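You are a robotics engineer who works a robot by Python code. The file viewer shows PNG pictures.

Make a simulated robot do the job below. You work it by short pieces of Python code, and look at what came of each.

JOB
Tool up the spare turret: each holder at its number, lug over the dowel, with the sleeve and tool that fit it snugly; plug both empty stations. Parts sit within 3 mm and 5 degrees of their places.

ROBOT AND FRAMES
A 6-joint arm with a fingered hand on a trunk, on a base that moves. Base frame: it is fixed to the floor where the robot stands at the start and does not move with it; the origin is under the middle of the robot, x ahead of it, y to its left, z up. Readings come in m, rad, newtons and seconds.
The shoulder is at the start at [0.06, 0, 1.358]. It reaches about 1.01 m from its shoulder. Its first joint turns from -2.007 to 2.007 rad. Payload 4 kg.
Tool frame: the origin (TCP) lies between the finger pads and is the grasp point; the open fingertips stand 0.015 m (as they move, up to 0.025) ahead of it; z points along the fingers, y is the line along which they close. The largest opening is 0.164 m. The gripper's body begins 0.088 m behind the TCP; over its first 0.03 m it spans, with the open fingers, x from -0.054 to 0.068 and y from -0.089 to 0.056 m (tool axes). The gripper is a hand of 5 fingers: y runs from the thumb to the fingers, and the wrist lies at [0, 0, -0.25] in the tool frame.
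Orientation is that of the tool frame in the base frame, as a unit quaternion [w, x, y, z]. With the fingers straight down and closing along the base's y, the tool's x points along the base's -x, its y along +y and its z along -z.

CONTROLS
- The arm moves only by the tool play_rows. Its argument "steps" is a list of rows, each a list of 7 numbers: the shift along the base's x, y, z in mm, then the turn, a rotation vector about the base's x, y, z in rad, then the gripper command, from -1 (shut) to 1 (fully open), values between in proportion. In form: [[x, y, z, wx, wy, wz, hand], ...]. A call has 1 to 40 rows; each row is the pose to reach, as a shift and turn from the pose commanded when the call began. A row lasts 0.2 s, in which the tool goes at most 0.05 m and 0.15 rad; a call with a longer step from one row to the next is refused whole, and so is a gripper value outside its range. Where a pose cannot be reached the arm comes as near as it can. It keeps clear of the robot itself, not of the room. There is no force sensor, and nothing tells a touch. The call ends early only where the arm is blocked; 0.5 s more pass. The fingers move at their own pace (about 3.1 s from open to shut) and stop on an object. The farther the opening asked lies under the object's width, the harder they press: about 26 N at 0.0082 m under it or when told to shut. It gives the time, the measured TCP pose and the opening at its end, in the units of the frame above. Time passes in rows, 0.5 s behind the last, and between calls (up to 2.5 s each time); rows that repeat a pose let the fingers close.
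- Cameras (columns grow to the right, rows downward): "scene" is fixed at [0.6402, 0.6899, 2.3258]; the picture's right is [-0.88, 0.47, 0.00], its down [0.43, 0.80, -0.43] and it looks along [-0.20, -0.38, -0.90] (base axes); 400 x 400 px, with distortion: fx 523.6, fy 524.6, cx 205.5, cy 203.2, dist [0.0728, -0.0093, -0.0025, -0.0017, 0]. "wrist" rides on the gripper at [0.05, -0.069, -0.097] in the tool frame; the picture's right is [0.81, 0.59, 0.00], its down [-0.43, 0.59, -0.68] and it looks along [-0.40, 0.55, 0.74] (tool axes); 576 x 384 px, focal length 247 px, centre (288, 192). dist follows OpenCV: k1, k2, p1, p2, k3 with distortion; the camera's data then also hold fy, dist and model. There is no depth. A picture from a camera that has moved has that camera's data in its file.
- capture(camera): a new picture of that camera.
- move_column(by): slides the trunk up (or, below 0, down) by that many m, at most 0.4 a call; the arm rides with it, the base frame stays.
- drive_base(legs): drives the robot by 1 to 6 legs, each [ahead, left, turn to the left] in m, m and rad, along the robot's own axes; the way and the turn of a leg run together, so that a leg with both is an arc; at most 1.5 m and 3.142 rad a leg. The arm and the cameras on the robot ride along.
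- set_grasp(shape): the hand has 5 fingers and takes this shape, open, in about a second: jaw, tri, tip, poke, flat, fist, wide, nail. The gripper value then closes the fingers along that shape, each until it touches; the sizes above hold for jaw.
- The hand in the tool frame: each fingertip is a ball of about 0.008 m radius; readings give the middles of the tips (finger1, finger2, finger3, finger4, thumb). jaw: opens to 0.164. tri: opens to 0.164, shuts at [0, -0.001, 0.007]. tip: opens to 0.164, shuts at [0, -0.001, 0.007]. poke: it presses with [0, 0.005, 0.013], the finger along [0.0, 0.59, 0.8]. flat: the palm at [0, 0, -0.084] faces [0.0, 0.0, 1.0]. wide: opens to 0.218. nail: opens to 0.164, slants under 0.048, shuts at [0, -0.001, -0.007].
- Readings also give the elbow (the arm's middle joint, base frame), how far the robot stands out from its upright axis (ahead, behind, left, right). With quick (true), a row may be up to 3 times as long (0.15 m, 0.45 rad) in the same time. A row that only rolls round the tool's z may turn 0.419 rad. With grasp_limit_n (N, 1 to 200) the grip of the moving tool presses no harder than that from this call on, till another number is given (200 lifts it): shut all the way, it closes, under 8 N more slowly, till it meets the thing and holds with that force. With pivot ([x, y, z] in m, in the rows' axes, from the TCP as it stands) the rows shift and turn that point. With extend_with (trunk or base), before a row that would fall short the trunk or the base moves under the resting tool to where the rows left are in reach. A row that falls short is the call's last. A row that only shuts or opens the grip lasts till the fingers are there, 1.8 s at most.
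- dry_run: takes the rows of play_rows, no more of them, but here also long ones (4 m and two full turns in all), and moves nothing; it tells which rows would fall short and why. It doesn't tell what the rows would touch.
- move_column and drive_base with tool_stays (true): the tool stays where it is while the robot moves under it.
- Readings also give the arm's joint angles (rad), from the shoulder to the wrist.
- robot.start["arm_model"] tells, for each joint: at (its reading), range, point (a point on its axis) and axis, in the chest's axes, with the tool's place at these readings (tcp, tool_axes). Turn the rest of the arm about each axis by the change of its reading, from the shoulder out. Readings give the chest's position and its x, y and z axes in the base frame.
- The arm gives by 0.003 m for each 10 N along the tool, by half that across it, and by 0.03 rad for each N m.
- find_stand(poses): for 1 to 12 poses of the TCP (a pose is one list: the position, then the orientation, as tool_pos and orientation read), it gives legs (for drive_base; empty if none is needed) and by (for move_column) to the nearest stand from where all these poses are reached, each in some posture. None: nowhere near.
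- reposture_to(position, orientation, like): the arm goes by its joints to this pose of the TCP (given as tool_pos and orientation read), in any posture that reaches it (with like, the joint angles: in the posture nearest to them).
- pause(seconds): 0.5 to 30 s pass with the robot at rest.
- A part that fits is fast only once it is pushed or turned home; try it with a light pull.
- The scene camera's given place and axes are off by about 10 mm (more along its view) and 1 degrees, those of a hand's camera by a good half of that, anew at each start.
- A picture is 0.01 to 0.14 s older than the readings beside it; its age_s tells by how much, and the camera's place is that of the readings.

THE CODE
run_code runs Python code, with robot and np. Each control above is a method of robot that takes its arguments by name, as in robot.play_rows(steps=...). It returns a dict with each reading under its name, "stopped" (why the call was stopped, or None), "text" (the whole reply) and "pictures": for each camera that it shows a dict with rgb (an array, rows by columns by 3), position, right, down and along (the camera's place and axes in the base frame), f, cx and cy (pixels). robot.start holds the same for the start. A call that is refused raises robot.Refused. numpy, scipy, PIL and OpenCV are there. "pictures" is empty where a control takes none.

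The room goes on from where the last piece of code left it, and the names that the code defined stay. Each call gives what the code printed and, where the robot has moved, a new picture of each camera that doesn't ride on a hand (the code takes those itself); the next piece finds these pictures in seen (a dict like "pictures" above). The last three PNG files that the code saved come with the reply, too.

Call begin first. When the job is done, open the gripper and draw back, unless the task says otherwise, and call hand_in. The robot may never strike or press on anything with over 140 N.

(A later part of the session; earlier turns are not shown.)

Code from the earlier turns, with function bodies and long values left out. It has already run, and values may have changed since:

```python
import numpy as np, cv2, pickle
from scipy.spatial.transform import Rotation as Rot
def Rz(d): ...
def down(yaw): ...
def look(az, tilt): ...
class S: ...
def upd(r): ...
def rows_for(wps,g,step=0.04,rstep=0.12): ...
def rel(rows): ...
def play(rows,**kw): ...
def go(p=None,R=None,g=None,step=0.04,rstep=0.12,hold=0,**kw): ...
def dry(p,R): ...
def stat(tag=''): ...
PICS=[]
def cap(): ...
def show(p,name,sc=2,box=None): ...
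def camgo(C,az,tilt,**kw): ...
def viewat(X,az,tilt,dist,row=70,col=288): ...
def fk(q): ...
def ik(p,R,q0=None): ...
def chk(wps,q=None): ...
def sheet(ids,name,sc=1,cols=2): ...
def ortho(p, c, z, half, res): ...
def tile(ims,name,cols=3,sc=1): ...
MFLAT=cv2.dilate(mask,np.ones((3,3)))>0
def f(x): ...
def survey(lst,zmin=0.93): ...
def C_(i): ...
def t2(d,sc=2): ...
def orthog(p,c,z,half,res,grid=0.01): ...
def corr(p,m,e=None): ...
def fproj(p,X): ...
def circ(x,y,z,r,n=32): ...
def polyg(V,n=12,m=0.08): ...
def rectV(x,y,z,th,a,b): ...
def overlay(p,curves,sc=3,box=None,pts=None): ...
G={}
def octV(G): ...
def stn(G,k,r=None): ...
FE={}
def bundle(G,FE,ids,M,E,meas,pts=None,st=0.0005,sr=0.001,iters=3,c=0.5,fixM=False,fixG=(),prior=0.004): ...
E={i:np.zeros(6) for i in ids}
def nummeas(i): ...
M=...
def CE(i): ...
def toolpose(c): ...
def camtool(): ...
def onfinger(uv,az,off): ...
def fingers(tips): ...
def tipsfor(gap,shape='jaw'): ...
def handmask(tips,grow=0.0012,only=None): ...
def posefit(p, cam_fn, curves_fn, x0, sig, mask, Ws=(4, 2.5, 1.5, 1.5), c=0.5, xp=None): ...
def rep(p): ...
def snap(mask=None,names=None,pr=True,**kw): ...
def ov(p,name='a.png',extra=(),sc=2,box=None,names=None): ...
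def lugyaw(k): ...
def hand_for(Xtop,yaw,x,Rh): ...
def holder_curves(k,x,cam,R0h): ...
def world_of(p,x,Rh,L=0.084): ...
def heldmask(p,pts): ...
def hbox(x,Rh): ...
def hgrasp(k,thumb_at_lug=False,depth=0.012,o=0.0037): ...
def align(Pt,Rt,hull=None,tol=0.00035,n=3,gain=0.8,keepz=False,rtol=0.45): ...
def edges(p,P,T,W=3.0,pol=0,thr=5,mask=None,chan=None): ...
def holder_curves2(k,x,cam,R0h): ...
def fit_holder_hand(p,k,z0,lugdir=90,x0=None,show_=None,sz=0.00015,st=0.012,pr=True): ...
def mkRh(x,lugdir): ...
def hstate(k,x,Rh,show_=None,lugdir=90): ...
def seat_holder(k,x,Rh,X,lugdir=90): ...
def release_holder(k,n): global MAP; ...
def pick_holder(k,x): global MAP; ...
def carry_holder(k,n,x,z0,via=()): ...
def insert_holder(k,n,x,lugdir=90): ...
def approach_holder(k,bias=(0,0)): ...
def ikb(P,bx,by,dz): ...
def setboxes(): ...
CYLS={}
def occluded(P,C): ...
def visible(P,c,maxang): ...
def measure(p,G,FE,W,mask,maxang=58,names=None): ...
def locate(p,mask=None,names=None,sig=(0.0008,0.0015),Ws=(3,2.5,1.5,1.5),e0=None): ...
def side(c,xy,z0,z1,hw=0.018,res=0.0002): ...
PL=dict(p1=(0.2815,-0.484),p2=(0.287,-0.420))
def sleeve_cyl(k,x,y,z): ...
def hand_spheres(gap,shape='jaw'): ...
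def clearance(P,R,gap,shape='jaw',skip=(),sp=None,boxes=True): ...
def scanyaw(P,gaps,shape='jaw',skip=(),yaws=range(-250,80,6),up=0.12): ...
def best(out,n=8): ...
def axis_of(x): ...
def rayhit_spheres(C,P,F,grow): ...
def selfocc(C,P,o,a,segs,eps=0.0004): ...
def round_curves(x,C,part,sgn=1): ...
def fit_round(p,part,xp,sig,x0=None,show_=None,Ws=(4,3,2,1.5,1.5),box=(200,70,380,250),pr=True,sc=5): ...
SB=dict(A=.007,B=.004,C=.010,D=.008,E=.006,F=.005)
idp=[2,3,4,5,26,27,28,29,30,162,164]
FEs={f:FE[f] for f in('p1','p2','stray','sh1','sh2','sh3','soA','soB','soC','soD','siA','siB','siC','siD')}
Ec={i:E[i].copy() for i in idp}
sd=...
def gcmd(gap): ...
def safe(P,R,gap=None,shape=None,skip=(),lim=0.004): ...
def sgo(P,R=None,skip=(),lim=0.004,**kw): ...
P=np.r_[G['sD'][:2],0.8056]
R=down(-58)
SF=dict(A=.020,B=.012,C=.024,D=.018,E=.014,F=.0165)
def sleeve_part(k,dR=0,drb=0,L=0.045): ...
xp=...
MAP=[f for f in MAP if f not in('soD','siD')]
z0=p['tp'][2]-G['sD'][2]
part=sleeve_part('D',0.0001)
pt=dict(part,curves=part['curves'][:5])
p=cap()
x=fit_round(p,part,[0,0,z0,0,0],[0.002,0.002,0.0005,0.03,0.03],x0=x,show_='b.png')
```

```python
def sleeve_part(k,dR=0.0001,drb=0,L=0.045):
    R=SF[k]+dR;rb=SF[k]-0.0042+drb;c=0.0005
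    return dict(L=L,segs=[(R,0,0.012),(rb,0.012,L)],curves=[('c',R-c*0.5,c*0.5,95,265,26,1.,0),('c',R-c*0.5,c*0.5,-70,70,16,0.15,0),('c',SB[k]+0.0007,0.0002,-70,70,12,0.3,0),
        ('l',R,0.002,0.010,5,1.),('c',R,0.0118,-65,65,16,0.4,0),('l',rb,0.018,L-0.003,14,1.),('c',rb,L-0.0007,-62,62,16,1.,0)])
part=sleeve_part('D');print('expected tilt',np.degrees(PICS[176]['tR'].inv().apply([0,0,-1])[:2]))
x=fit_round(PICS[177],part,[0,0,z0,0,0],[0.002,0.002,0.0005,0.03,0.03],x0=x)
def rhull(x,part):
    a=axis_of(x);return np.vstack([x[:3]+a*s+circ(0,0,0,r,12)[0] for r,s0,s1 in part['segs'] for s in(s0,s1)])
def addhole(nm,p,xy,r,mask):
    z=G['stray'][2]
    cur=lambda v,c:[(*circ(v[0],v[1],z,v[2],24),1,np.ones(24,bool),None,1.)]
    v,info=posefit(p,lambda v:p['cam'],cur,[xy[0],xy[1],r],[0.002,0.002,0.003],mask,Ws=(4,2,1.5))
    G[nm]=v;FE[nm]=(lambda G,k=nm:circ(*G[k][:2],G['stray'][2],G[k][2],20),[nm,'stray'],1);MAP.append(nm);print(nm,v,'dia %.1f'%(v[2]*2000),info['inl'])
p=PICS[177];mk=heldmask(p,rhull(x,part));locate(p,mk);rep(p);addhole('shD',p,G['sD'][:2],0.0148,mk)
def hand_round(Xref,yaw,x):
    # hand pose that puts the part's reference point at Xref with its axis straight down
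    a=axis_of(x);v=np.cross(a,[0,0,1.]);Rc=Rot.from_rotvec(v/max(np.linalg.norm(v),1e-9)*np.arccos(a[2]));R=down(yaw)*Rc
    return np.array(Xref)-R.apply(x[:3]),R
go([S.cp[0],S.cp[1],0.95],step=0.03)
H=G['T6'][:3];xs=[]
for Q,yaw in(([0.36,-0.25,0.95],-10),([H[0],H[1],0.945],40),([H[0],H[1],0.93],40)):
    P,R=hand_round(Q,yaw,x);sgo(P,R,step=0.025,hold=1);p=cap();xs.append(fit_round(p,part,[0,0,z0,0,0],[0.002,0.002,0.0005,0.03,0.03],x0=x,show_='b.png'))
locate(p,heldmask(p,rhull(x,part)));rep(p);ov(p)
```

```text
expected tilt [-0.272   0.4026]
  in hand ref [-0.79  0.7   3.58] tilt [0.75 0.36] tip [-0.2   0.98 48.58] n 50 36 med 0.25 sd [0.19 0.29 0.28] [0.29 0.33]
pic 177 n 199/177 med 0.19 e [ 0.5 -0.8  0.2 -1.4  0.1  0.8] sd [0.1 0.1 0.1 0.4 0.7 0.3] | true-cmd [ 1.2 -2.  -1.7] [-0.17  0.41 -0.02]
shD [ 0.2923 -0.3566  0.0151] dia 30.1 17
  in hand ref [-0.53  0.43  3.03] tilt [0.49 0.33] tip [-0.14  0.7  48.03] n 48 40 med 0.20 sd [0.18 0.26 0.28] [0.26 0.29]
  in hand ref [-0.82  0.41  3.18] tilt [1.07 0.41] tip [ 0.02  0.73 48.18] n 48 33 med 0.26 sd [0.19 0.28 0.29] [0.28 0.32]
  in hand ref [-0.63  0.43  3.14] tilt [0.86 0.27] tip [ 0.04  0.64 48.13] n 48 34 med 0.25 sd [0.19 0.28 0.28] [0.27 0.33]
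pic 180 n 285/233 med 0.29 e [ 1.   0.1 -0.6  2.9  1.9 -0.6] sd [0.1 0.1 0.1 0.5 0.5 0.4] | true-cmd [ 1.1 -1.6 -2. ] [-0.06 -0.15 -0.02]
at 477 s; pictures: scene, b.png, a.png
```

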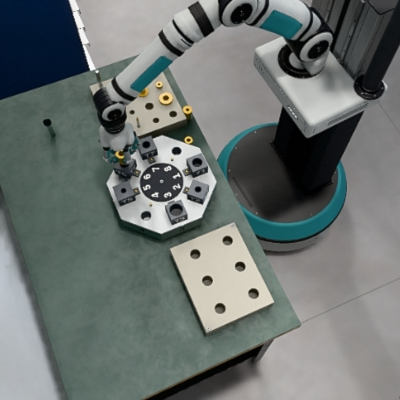

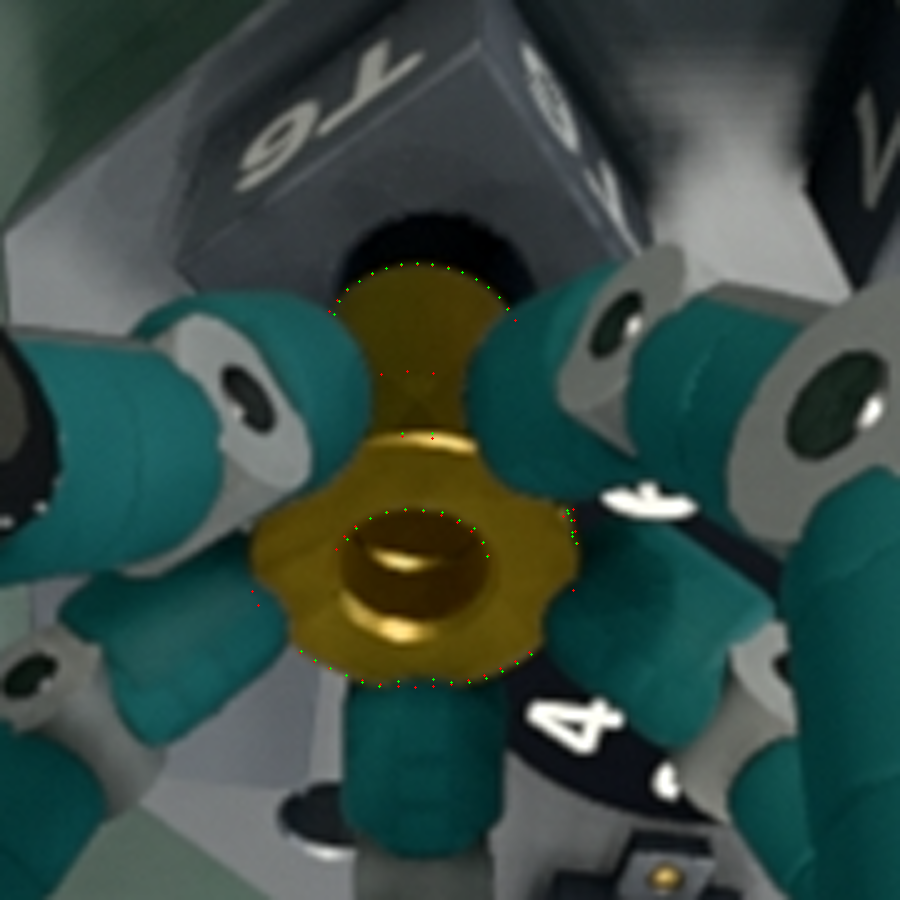

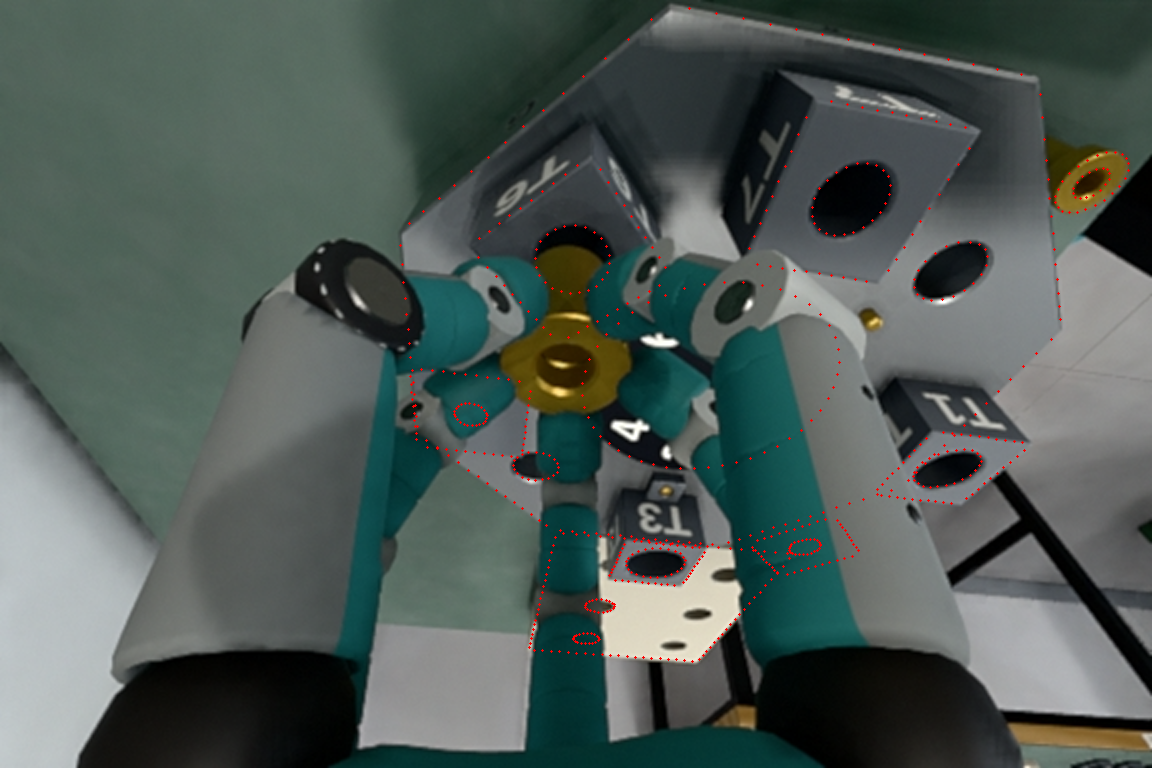

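```python
h13=r'''
def rstate(part,x,H,show_='b.png',sz=0.001):
    p=cap();locate(p,heldmask(p,rhull(x,part)));x1=fit_round(p,part,x,[0.002,0.002,sz,0.03,0.03],show_=show_,pr=False,box=part.get('box',(200,70,380,250)))
    X=p['tp']+p['tR'].apply(x[:3])
    print(f"   pic {p['id']} inl {p['info']['inl']} ref-H mm",np.round((X-H)*1000,1),'true-cmd',np.round((p['tp']-p['cp'])*1000,1),'slip',np.round((x1-x)[:3]*1000,1),np.round(np.degrees((x1-x)[3:]),1))
    return p,X,x1
def insert_round(part,x,H,yaw,zs,hover=0.0025,skip=()):
    # H: mouth of the hole; zs: heights of the reference point over H to pass through
    L=part['L'];P,R=hand_round(H+[0,0,L+hover],yaw,x)
    d0=PICS[-1]['tp']-PICS[-1]['cp'] if 'tp' in PICS[-1] else np.zeros(3)
    go(P-d0+[0,0,0.005],R,step=0.008);go(P-d0,R,step=0.003,hold=1)
    p=align(P,R,rhull(x,part),n=4,gain=0.7,rtol=0.6);ov(p,'a.png')
    z=L+hover+(p['tp']-P)[2]
    for j,zt in enumerate(zs):
        go(S.cp+[0,0,zt-z],step=0.0015 if j==0 else 0.002,hold=1);p,X,x1=rstate(part,x,H);z=(X-H)[2]
        if z-zt>0.0019 or abs(x1[2]-x[2])>0.002 or np.linalg.norm(x1[3:]-x[3:])>0.06: print('RESIST');return False
    return True
'''
open('h13.py','w').write(h13); exec(h13)
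x=np.mean(xs,0);x[3:]*=0.85
ok=insert_round(part,x,G['T6'][:3].copy(),40,[0.040,0.026,0.0118])
```

```text
pic 181 inl 206 off mm [1.24 0.24 0.  ] deg [ 0.14  0.19 -0.03]
  pic 182 inl 213 off mm [-0.74 -0.61  0.2 ] deg [-0.15 -0.08 -0.01]
  pic 183 inl 211 off mm [ 0.21  0.06 -0.34] deg [-0.18 -0.15 -0.02]
   pic 184 inl 180 ref-H mm [-0.4  0.  39.9] true-cmd [ 1.  -1.8 -2.4] slip [-0.3  0.4  0.7] [-0.9  0.3]
   pic 185 inl 138 ref-H mm [-0.3 -0.2 26. ] true-cmd [ 1.1 -2.  -2.4] slip [-0.2  0.7  0.6] [-0.8  1.1]
   pic 186 inl 103 ref-H mm [-0.5 -0.  12.8] true-cmd [ 0.9 -1.8 -1.4] slip [ 0.  -0.1 -0.4] [-0.3 -0.1]
at 484 s; pictures: scene, a.png, b.png
```

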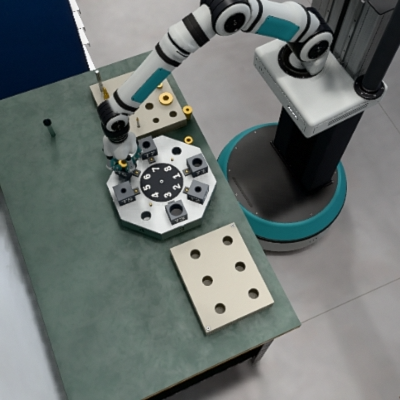

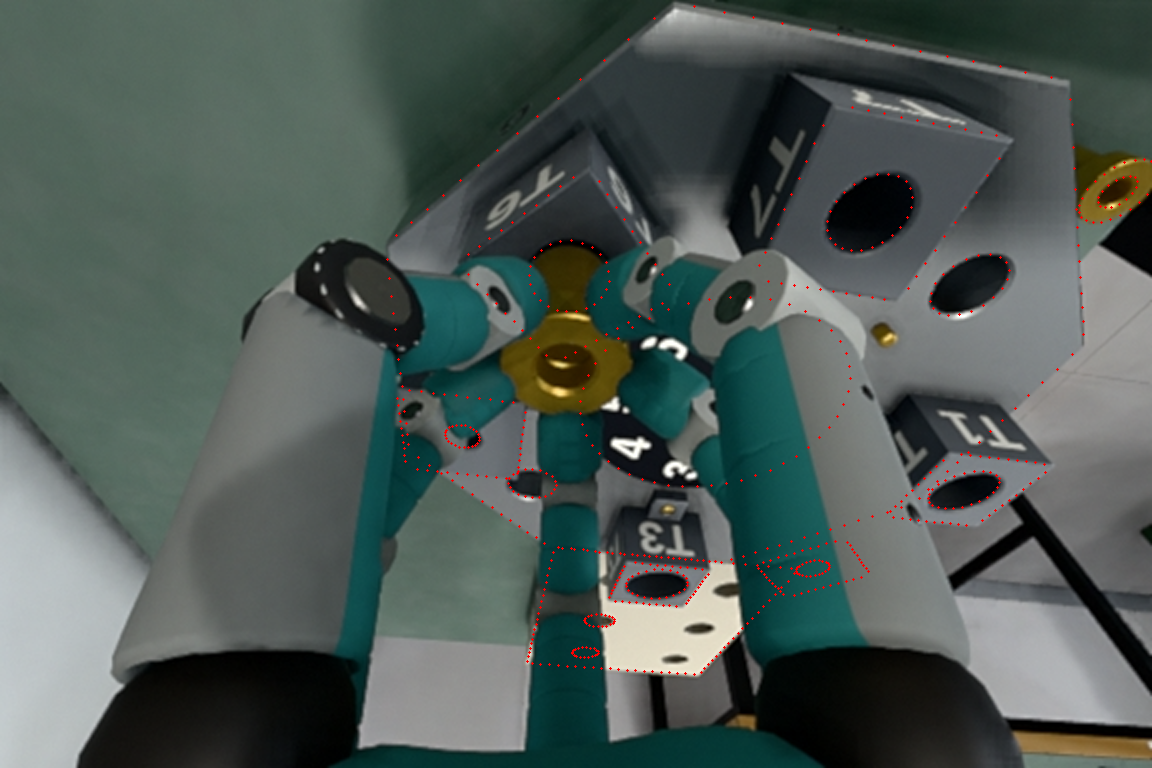

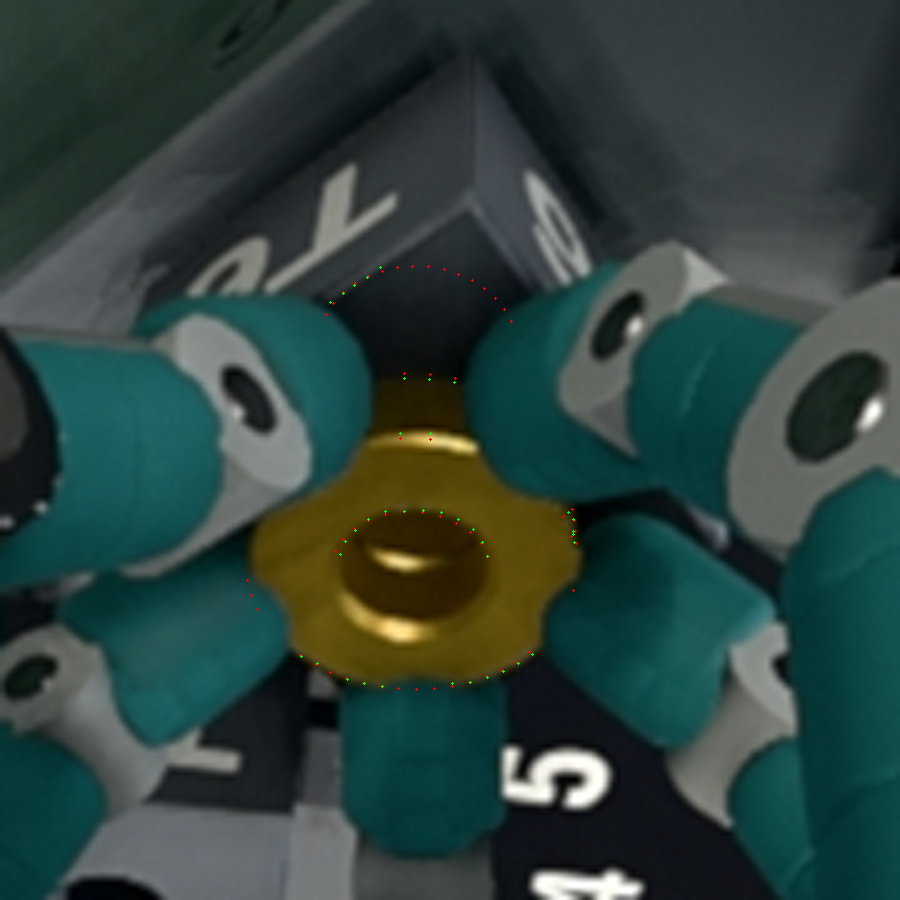

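```python
def release_sleeve(k,h):
    global MAP
    go(S.cp+[0,0,-0.0007],hold=1);go(S.cp+[0,0,0.001]);go(g=gcmd(2*SF[k]+0.008),hold=2);go(S.cp+[0,0,0.02],step=0.005);go([S.cp[0],S.cp[1],0.95],step=0.03)
    G['s'+k][:3]=G[h][:3]+[0,0,0.0123];CYLS['s'+k]=[sleeve_cyl(k,*G['s'+k][:3])[0]];MAP=[f for f in MAP if f!=h+'b']
def pick_sleeve(k,yaw,force=15):
    global MAP
    P=np.r_[G['s'+k][:2],0.8061];R=down(yaw)
    sgo([P[0],P[1],0.95],R,g=gcmd(2*SF[k]+0.007))
    sgo(P+[0,0,0.02],R,step=0.02,hold=1);p=align(P+[0,0,0.02],R,tol=0.0007)
    sgo(S.cp+[0,0,-0.0185],skip=('s'+k,'stray'),lim=0.002,step=0.005,hold=1);p=align(P+[0,0,0.0015],R,n=1,tol=0.0007)
    go(S.cp+[0,0,P[2]-p['tp'][2]],hold=1)
    MAP=[f for f in MAP if f not in('so'+k,'si'+k)];CYLS.pop('s'+k)
    go(g=-1,hold=2,grasp_limit_n=force);stat()
    p=snap();z0=p['tp'][2]-G['s'+k][2];print('z0',z0,'expected tilt',np.degrees(p['tR'].inv().apply([0,0,-1])[:2]));part=sleeve_part(k)
    x=fit_round(p,dict(part,curves=part['curves'][:5]),[0,0,z0,0,0],[0.002,0.002,0.0003,0.01,0.01])
    go(S.cp+[0,0,0.01],step=0.003);go(S.cp+[0,0,0.035],step=0.007);go(S.cp+[0,0,0.03],step=0.015,hold=1);stat()
    p=cap();x=fit_round(p,part,[0,0,z0,0,0],[0.002,0.002,0.0005,0.03,0.03],x0=x,show_='c.png')
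    mk=heldmask(p,rhull(x,part));locate(p,mk);addhole('sh'+k,p,G['s'+k][:2],SF[k]-0.003,mk)
    go([S.cp[0],S.cp[1],0.95],step=0.03)
    return part,x,z0
def carry_round(part,x,z0,wps):
    xs=[]
    for Q,yaw in wps:
        P,R=hand_round(Q,yaw,x);sgo(P,R,step=0.025,rstep=0.1,hold=1);p=cap();xs.append(fit_round(p,part,[x[0],x[1],z0,x[3],x[4]],[0.002,0.002,0.0005,0.03,0.03],x0=x,show_='b.png',box=part.get('box',(200,70,380,250))))
    locate(p,heldmask(p,rhull(x,part)));rep(p);ov(p);return np.mean(xs[-3:],0)
release_sleeve('D','T6')
part,x,z0=pick_sleeve('C',-28)
H=G['T3'][:3].copy();x=carry_round(part,x,z0,[([0.33,-0.15,0.95],-100),([H[0],H[1],0.945],-170),([H[0],H[1],0.93],-170)])
```

```text
pic 187 inl 109 off mm [ 1.04 -0.97 -1.02] deg [-0.41  0.16  0.14]
  pic 188 inl 115 off mm [ 0.2  -0.32 -0.66] deg [0.07 0.01 0.1 ]
  pic 189 inl 88 off mm [-0.26 -0.97 -0.01] deg [-0.   -0.07  0.1 ]
  pic 190 inl 82 off mm [ 0.4   0.26 -0.34] deg [-0.01 -0.04  0.17]
 pos [ 0.2292 -0.3503  0.8063] err mm [ 1.3 -0.9 -1. ] rot err deg [-0.36 -0.03  0.31] gap 0.0464 j [0.564, 0.62, 0.0, 2.112, 0.005, 0.41, -1.653] t 499.6
pic 191 n 100/75 med 0.28 e [ 0.3  0.2  0.6 -0.4 -0.1 -2. ] sd [0.1 0.2 0.1 0.7 0.7 0.5] | true-cmd [ 0.7 -1.1 -1. ] [-0.32 -0.02  0.28]
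z0 0.0032271935423513476 expected tilt [ 0.0766 -0.0622]
  in hand ref [-0.11 -0.33  3.21] tilt [-0.29  0.37] tip [-0.34 -0.04 48.21] n 43 33 med 0.20 sd [0.13 0.21 0.23] [0.39 0.37]
 pos [ 0.229  -0.3503  0.882 ] err mm [ 1.1 -0.9 -0.3] rot err deg [-0.22  0.05  0.31] gap 0.0469 j [0.567, 0.431, 0.0, 2.14, 0.003, 0.569, -1.653] t 503.4
  in hand ref [-0.19 -0.65  3.22] tilt [ 0.65 -0.27] tip [ 0.32 -0.86 48.22] n 53 45 med 0.21 sd [0.13 0.2  0.2 ] [0.28 0.28]
shC [ 0.2286 -0.3512  0.0211] dia 42.1 13
  in hand ref [-0.49 -0.6   3.46] tilt [ 0.81 -0.01] tip [ 0.14 -0.6  48.45] n 58 46 med 0.17 sd [0.13 0.18 0.19] [0.27 0.26]
  in hand ref [-0.55 -0.88  2.68] tilt [ 1.57 -0.53] tip [ 0.68 -1.3  47.66] n 49 34 med 0.29 sd [0.15 0.21 0.21] [0.28 0.3 ]
  in hand ref [-0.36 -0.54  3.11] tilt [ 1.16 -0.75] tip [ 0.55 -1.12 48.1 ] n 58 38 med 0.43 sd [0.15 0.2  0.21] [0.28 0.29]
pic 195 n 242/183 med 0.32 e [ 0.9  1.6 -0.1 -1.4  0.1  1.4] sd [0.2 0.1 0.1 0.5 0.6 0.4] | true-cmd [ 0.8 -0.1 -1.1] [0.06 0.14 0.37]
at 512 s; pictures: scene, c.png, b.png, a.png
```

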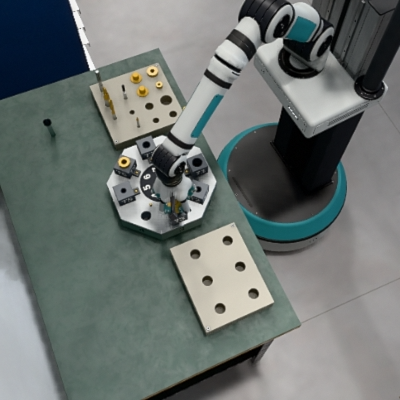

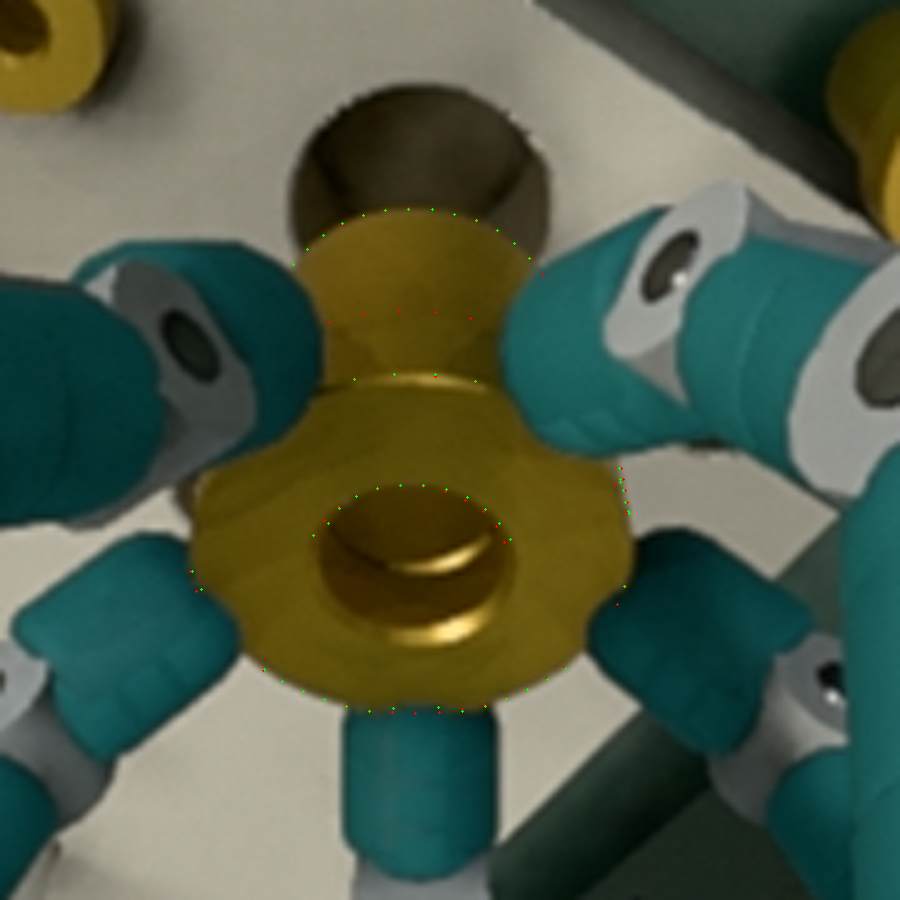

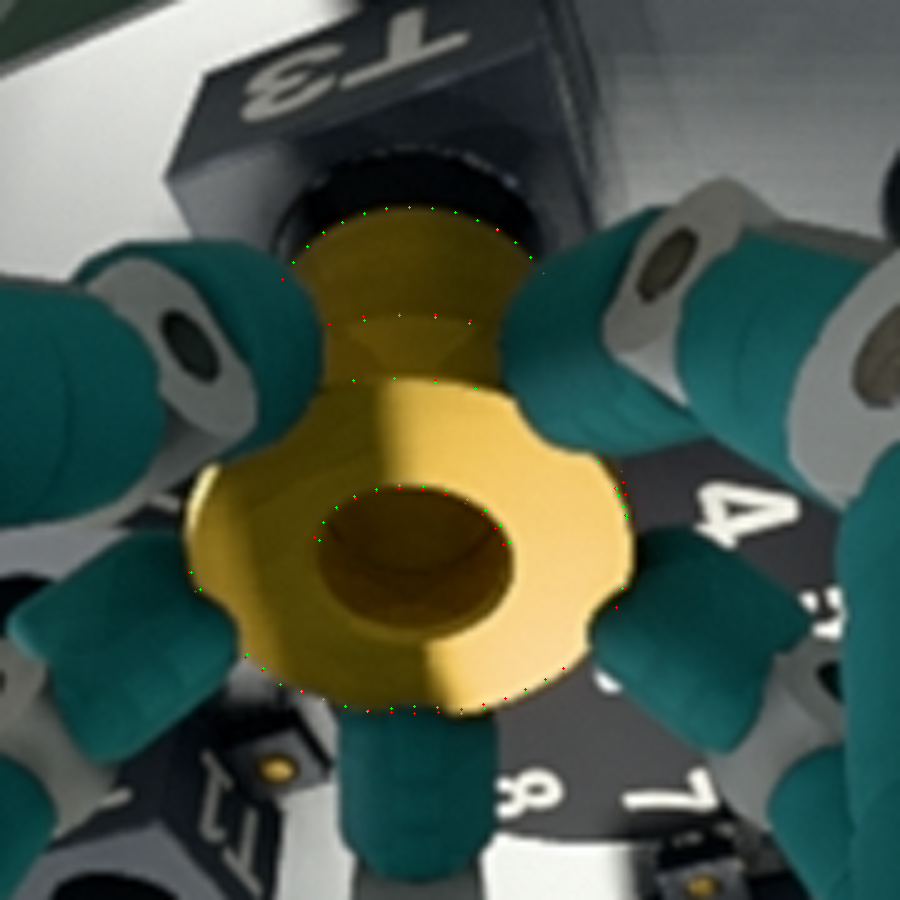

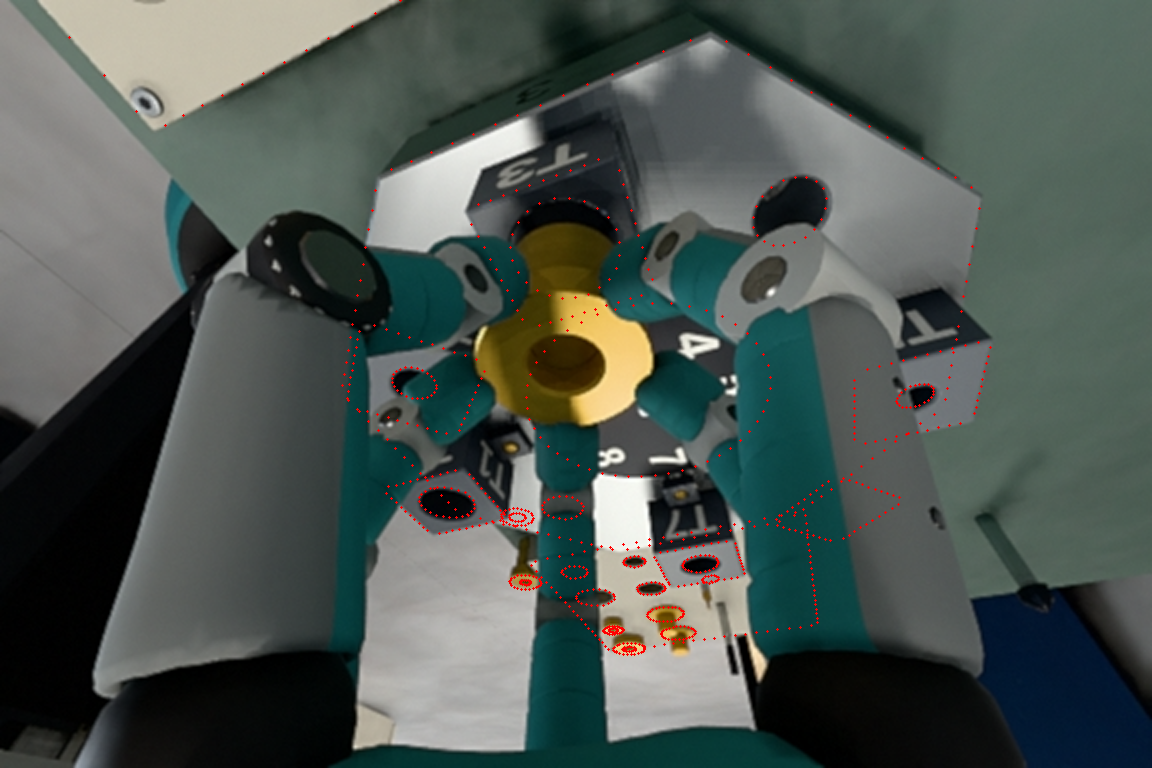

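```python
x[3:]*=0.55
ok=insert_round(part,x,H,-170,[0.040,0.026,0.0120])
if ok:
    release_sleeve('C','T3')
    sgo([0.33,-0.15,0.95],down(-100))
    part,x,z0=pick_sleeve('A',-16)
    H=G['T1'][:3].copy();x=carry_round(part,x,z0,[([0.25,-0.25,0.95],-50),([H[0],H[1],0.945],-80),([H[0],H[1],0.93],-80)])
```

```text
pic 196 inl 152 off mm [-0.43  0.44 -1.31] deg [0.03 0.09 0.39]
  pic 197 inl 149 off mm [-0.08 -0.26  0.36] deg [-0.06  0.19 -0.12]
   pic 198 inl 150 ref-H mm [-0.1  0.5 39.9] true-cmd [ 0.4  0.6 -1.7] slip [-0.6  1.1  1.7] [-0.9  1.9]
   pic 199 inl 130 ref-H mm [ 0.2  0.2 25.7] true-cmd [ 0.7  0.4 -2. ] slip [-0.5  0.8  1. ] [0.2 1.1]
   pic 200 inl 106 ref-H mm [-0.1 -0.  13.1] true-cmd [ 0.4  0.1 -0.9] slip [-0.4  1.1  1. ] [-1.3  0.6]
  pic 201 inl 82 off mm [ 0.63 -1.16 -2.31] deg [0.09 0.27 0.08]
  pic 202 inl 82 off mm [ 0.26 -1.11  0.48] deg [-0.17 -0.19  0.07]
  pic 203 inl 77 off mm [-0.09  0.07 -0.42] deg [-0.16 -0.19  0.07]
  pic 204 inl 69 off mm [-0.11  0.7  -0.5 ] deg [-0.03 -0.13  0.11]
  pic 205 inl 74 off mm [ 0.53  0.02 -0.27] deg [ 0.01 -0.05  0.09]
 pos [ 0.2185 -0.4778  0.8081] err mm [ 1.  -0.4 -0.1] rot err deg [-0.23 -0.25  0.22] gap 0.0365 j [0.787, 0.73, 0.0, 1.873, 0.0, 0.534, -2.08] t 536.6
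pic 206 n 55/43 med 0.39 e [-0.  -1.5  0.3  1.6  1.1  0.1] sd [0.2 0.2 0.3 1.2 1.1 0.9] | true-cmd [ 1.1 -1.4 -1.2] [-0.24 -0.03  0.29]
z0 0.0040615721657347725 expected tilt [0.0334 0.1447]
  in hand ref [ 0.78 -0.15  3.96] tilt [-0.39  0.42] tip [ 0.48  0.18 48.96] n 37 27 med 0.30 sd [0.14 0.22 0.24] [0.45 0.45]
 pos [ 0.2186 -0.4772  0.8823] err mm [ 1.1  0.2 -0.9] rot err deg [-0.04  0.3   0.22] gap 0.0366 j [0.789, 0.569, 0.0, 1.894, -0.005, 0.681, -2.077] t 540.1
  in hand ref [ 0.95 -0.78  3.84] tilt [ 0.42 -0.07] tip [ 1.28 -0.84 48.84] n 53 46 med 0.21 sd [0.16 0.21 0.24] [0.25 0.26]
shA [ 0.2183 -0.479   0.0172] dia 34.4 15
  in hand ref [ 0.64 -0.47  4.05] tilt [ 0.87 -0.09] tip [ 1.32 -0.55 49.05] n 54 42 med 0.27 sd [0.15 0.23 0.24] [0.27 0.29]
  in hand ref [ 1.03 -0.64  3.66] tilt [ 0.73 -0.41] tip [ 1.6  -0.96 48.66] n 53 43 med 0.25 sd [0.15 0.23 0.25] [0.26 0.29]
  in hand ref [ 1.17 -0.78  3.32] tilt [ 0.53 -0.46] tip [ 1.59 -1.14 48.32] n 52 43 med 0.22 sd [0.16 0.23 0.24] [0.25 0.28]
pic 210 n 368/302 med 0.27 e [-0.8 -0.6 -1.2  0.9 -0.7  0.4] sd [0.1 0.1 0.1 0.3 0.4 0.2] | true-cmd [ 0.1 -0.7 -2. ] [-0.04  0.04  0.12]
at 548 s; pictures: scene, c.png, b.png, a.png
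```

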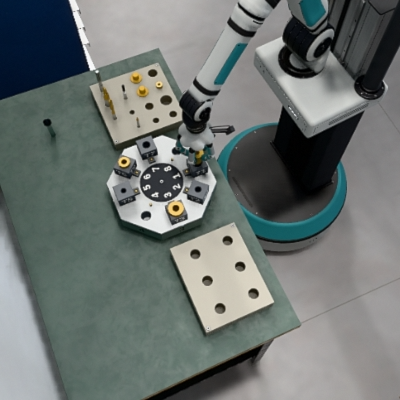

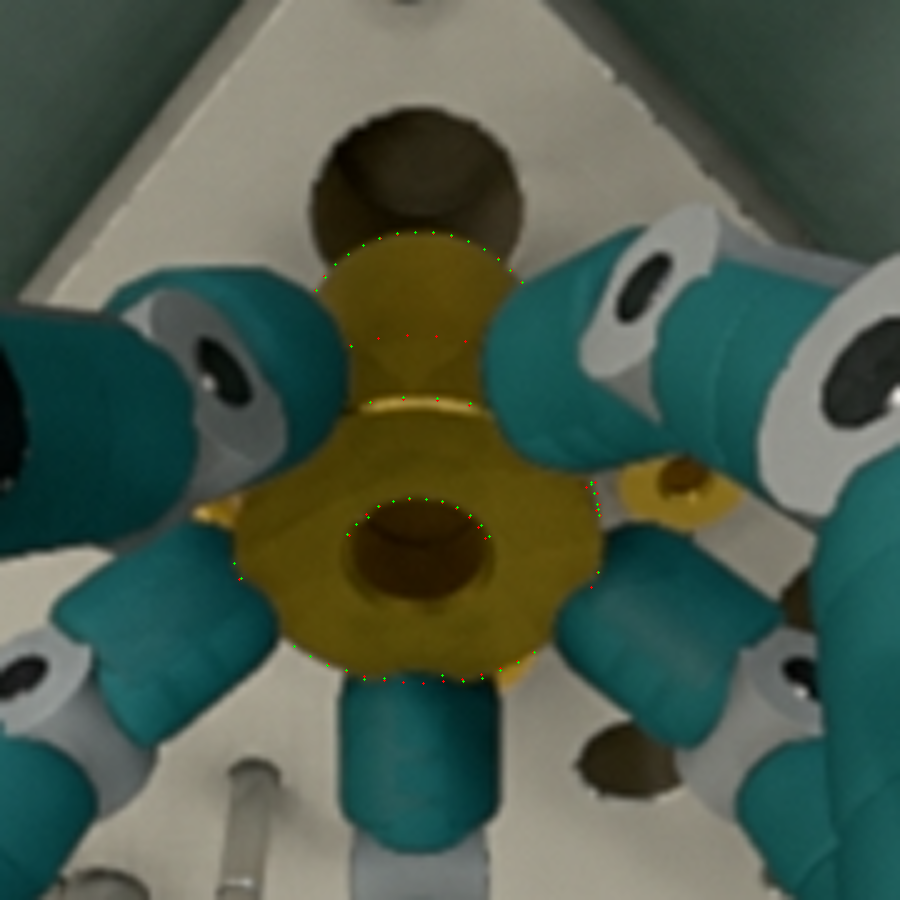

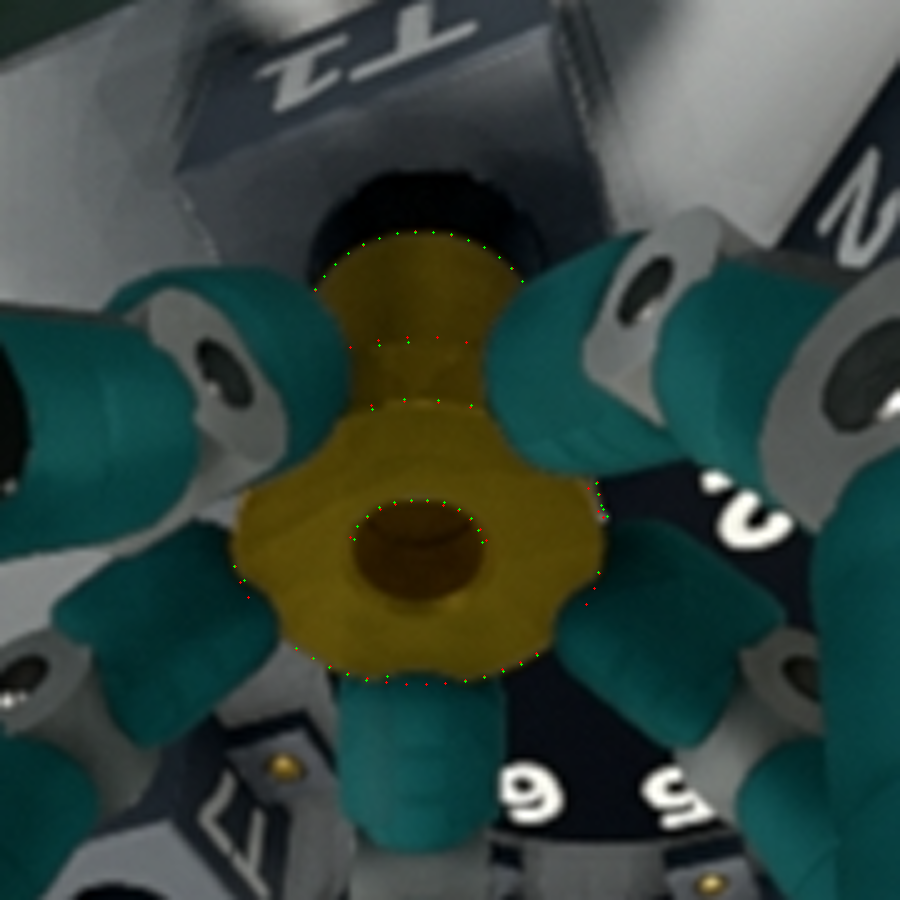

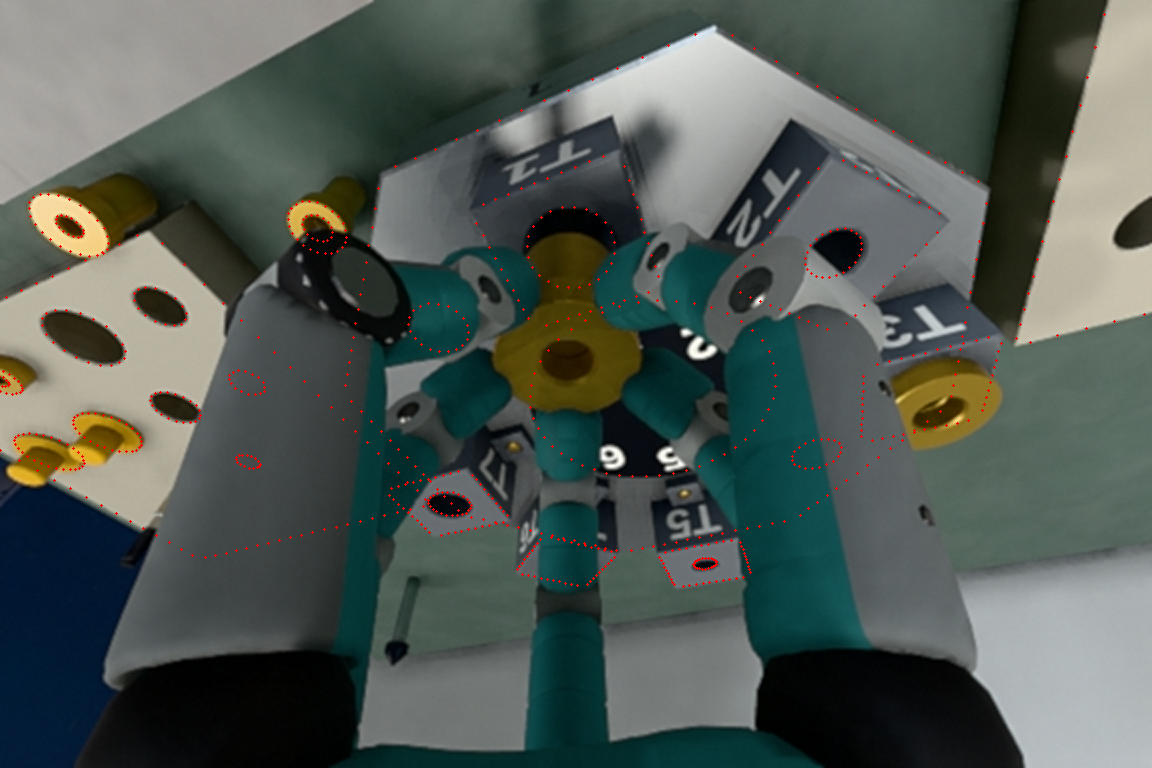

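```python
x[3:]*=0.55
ok=insert_round(part,x,H,-80,[0.040,0.026,0.0120])
if ok:
    release_sleeve('A','T1')
    print(best(scanyaw([*G['sB'][:2],0.806],[0.031,0.024],skip=('sB','stray')),6))
    part,x,z0=pick_sleeve('B',-90)
    H=G['T5'][:3].copy();x=carry_round(part,x,z0,[([0.33,-0.2,0.95],-150),([H[0],H[1],0.945],-220),([H[0],H[1],0.93],-220)])
```

```text
pic 211 inl 251 off mm [-0.39  0.65  0.18] deg [-0.14  0.09  0.11]
  pic 212 inl 249 off mm [-0.34  0.65  0.23] deg [-0.14  0.08  0.11]
  pic 213 inl 267 off mm [ 0.57 -0.65 -0.49] deg [-0.13  0.1   0.11]
  pic 214 inl 268 off mm [ 0.35 -0.25 -0.19] deg [ 0.28 -0.09  0.1 ]
  pic 215 inl 274 off mm [ 0.23 -0.3  -0.21] deg [ 0.29 -0.06  0.11]
   pic 216 inl 231 ref-H mm [-0.2  0.2 40.3] true-cmd [-0.  -0.2 -2.2] slip [-0.3  0.7  0.8] [-1.5  0.8]
   pic 217 inl 180 ref-H mm [-0.3 -0.2 26.6] true-cmd [-0.1 -0.7 -1.6] slip [ 0.5 -0.8 -1.1] [ 1.1 -1.6]
   pic 218 inl 122 ref-H mm [-0.3  0.5 12.5] true-cmd [-0.1  0.1 -1. ] slip [ 0.3 -0.3 -0.6] [-1.6 -1.4]
[(-238, np.float64(17.0), 'p2'), (-166, np.float64(17.0), 'p2'), (-94, np.float64(17.0), 'p2'), (-22, np.float64(17.0), 'p2'), (50, np.float64(16.7), 'p2'), (-172, np.float64(15.3), 'p2')]
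  pic 219 inl 86 off mm [-0.03 -0.55 -1.9 ] deg [-0.06  0.38  0.16]
  pic 220 inl 82 off mm [ 0.14 -0.43 -0.78] deg [ 0.12 -0.23  0.16]
  pic 221 inl 82 off mm [-0.47 -0.76 -0.26] deg [ 0.2  -0.23  0.11]
  pic 222 inl 90 off mm [ 0.26  0.5  -0.27] deg [-0.08  0.02 -0.19]
 pos [ 0.2251 -0.4134  0.808 ] err mm [ 1.4  0.3 -0.1] rot err deg [0.11 0.28 0.21] gap 0.0181 j [0.682, 0.667, 0.0, 2.002, -0.005, 0.473, -0.674] t 574.5
pic 223 n 79/61 med 0.24 e [-0.1  0.3  0.3  0.7 -0.3  0.5] sd [0.1 0.2 0.2 0.8 1.2 0.7] | true-cmd [-0.7 -0.6 -0.9] [0.05 0.25 0.03]
z0 0.004308130548239086 expected tilt [0.0593 0.1322]
  in hand ref [-0.32  1.23  4.26] tilt [-0.    0.24] tip [-0.32  1.42 49.26] n 28 19 med 0.30 sd [0.22 0.25 0.29] [0.53 0.52]
 pos [ 0.2243 -0.4147  0.8816] err mm [ 0.6 -1.  -1.5] rot err deg [0.03 0.2  0.21] gap 0.018 j [0.682, 0.496, 0.0, 2.028, -0.003, 0.616, -0.675] t 577.9
  in hand ref [-0.16  1.11  3.91] tilt [-0.61  0.02] tip [-0.65  1.13 48.91] n 39 34 med 0.09 sd [0.3  0.34 0.41] [0.32 0.32]
shB [ 0.2231 -0.415   0.009 ] dia 17.9 23
  in hand ref [-1.44  0.9   3.77] tilt [2.84 0.37] tip [ 0.79  1.19 48.71] n 39 33 med 0.23 sd [0.29 0.34 0.41] [0.34 0.31]
  in hand ref [-1.33  1.58  4.  ] tilt [ 1.58 -0.14] tip [-0.09  1.47 48.98] n 36 32 med 0.23 sd [0.31 0.37 0.41] [0.36 0.36]
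  in hand ref [-1.34  1.65  3.89] tilt [ 1.4  -0.67] tip [-0.24  1.13 48.88] n 39 29 med 0.19 sd [0.31 0.38 0.41] [0.35 0.37]
pic 227 n 212/188 med 0.24 e [ 1.   2.6 -0.2 -1.7  3.5 -0.2] sd [0.1 0.1 0.2 0.3 0.6 0.3] | true-cmd [ 1.4  1.2 -2.3] [-0.11 -0.14  0.35]
at 586 s; pictures: scene, c.png, b.png, a.png
```

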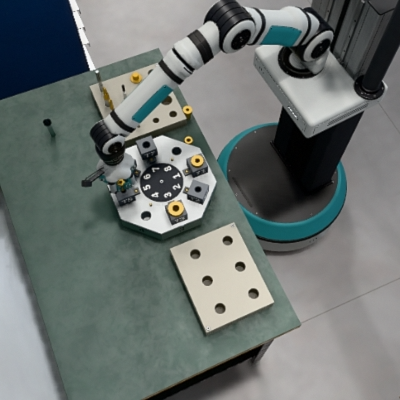

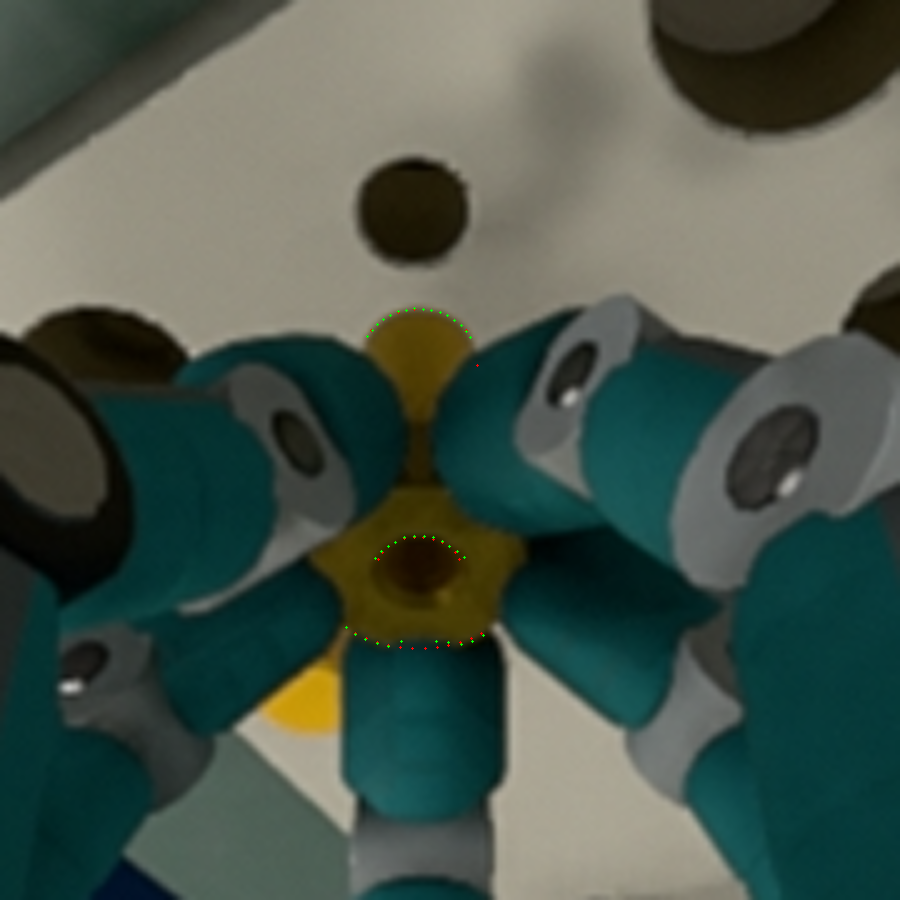

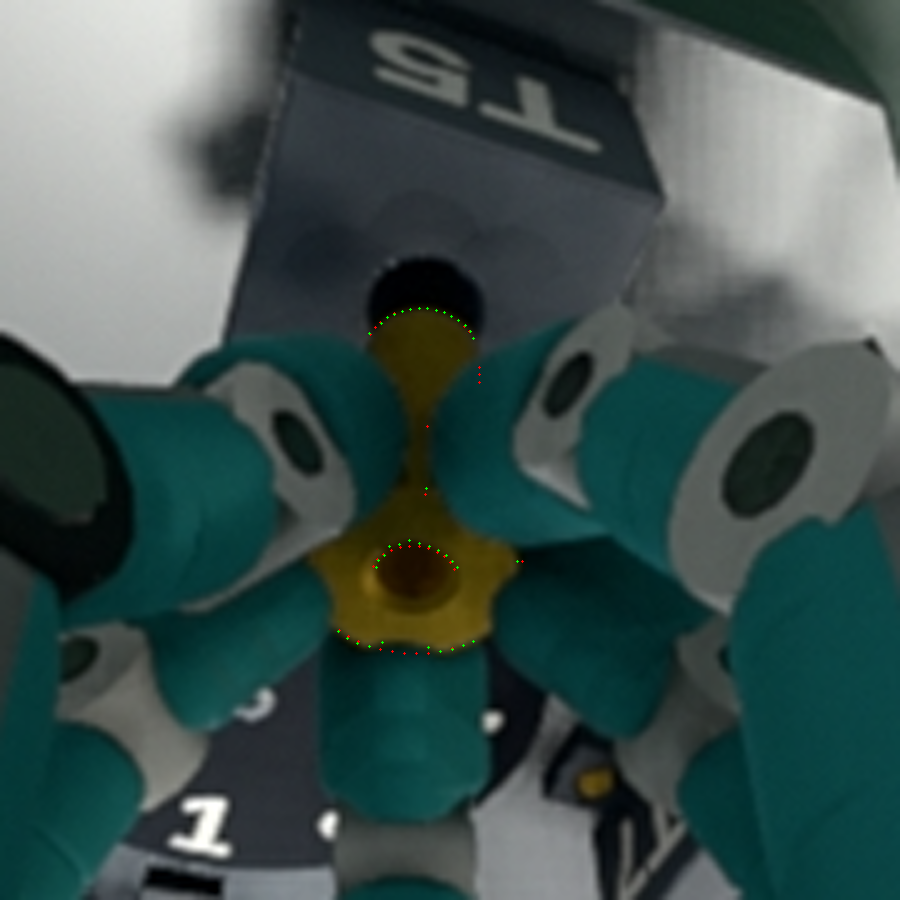

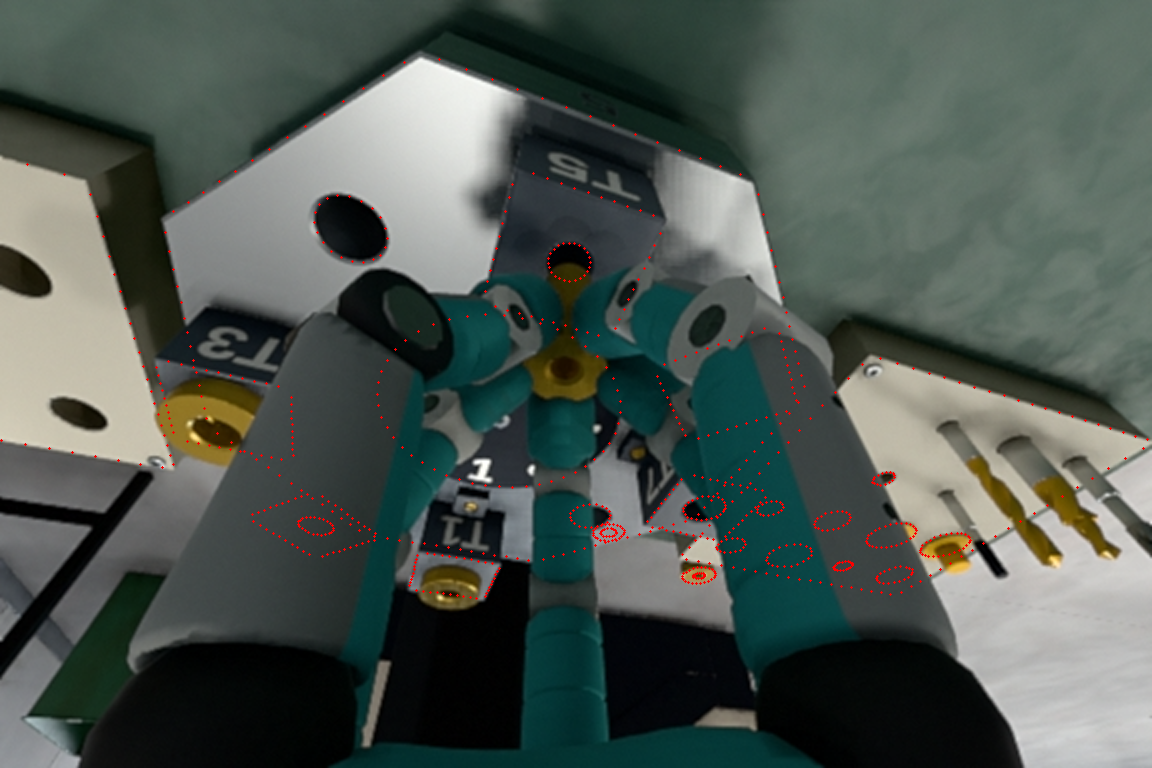

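```python
p=cap();x1=fit_round(p,part,[x[0],x[1],z0,0,0],[0.002,0.002,0.0004,0.03,0.03],x0=x)
x=np.array([-0.00115,0.0014,0.0041,np.radians(1.15),np.radians(-0.15)])
ok=insert_round(part,x,H,-220,[0.040,0.026,0.0120])
```

```text
in hand ref [-1.44  1.83  4.06] tilt [ 1.51 -0.81] tip [-0.26  1.2  49.04] n 38 30 med 0.19 sd [0.29 0.34 0.35] [0.36 0.36]
  pic 229 inl 142 off mm [ 1.66  0.11 -2.48] deg [ 0.06 -0.07  0.4 ]
  pic 230 inl 140 off mm [ 0.01  0.32 -0.74] deg [-0.01 -0.01 -0.09]
   pic 231 inl 135 ref-H mm [-0.  -0.1 39.6] true-cmd [ 1.1 -0.1 -2.9] slip [0.9 0.8 0.8] [-3.7  0.6]
RESIST
at 590 s; pictures: scene, a.png, b.png
```

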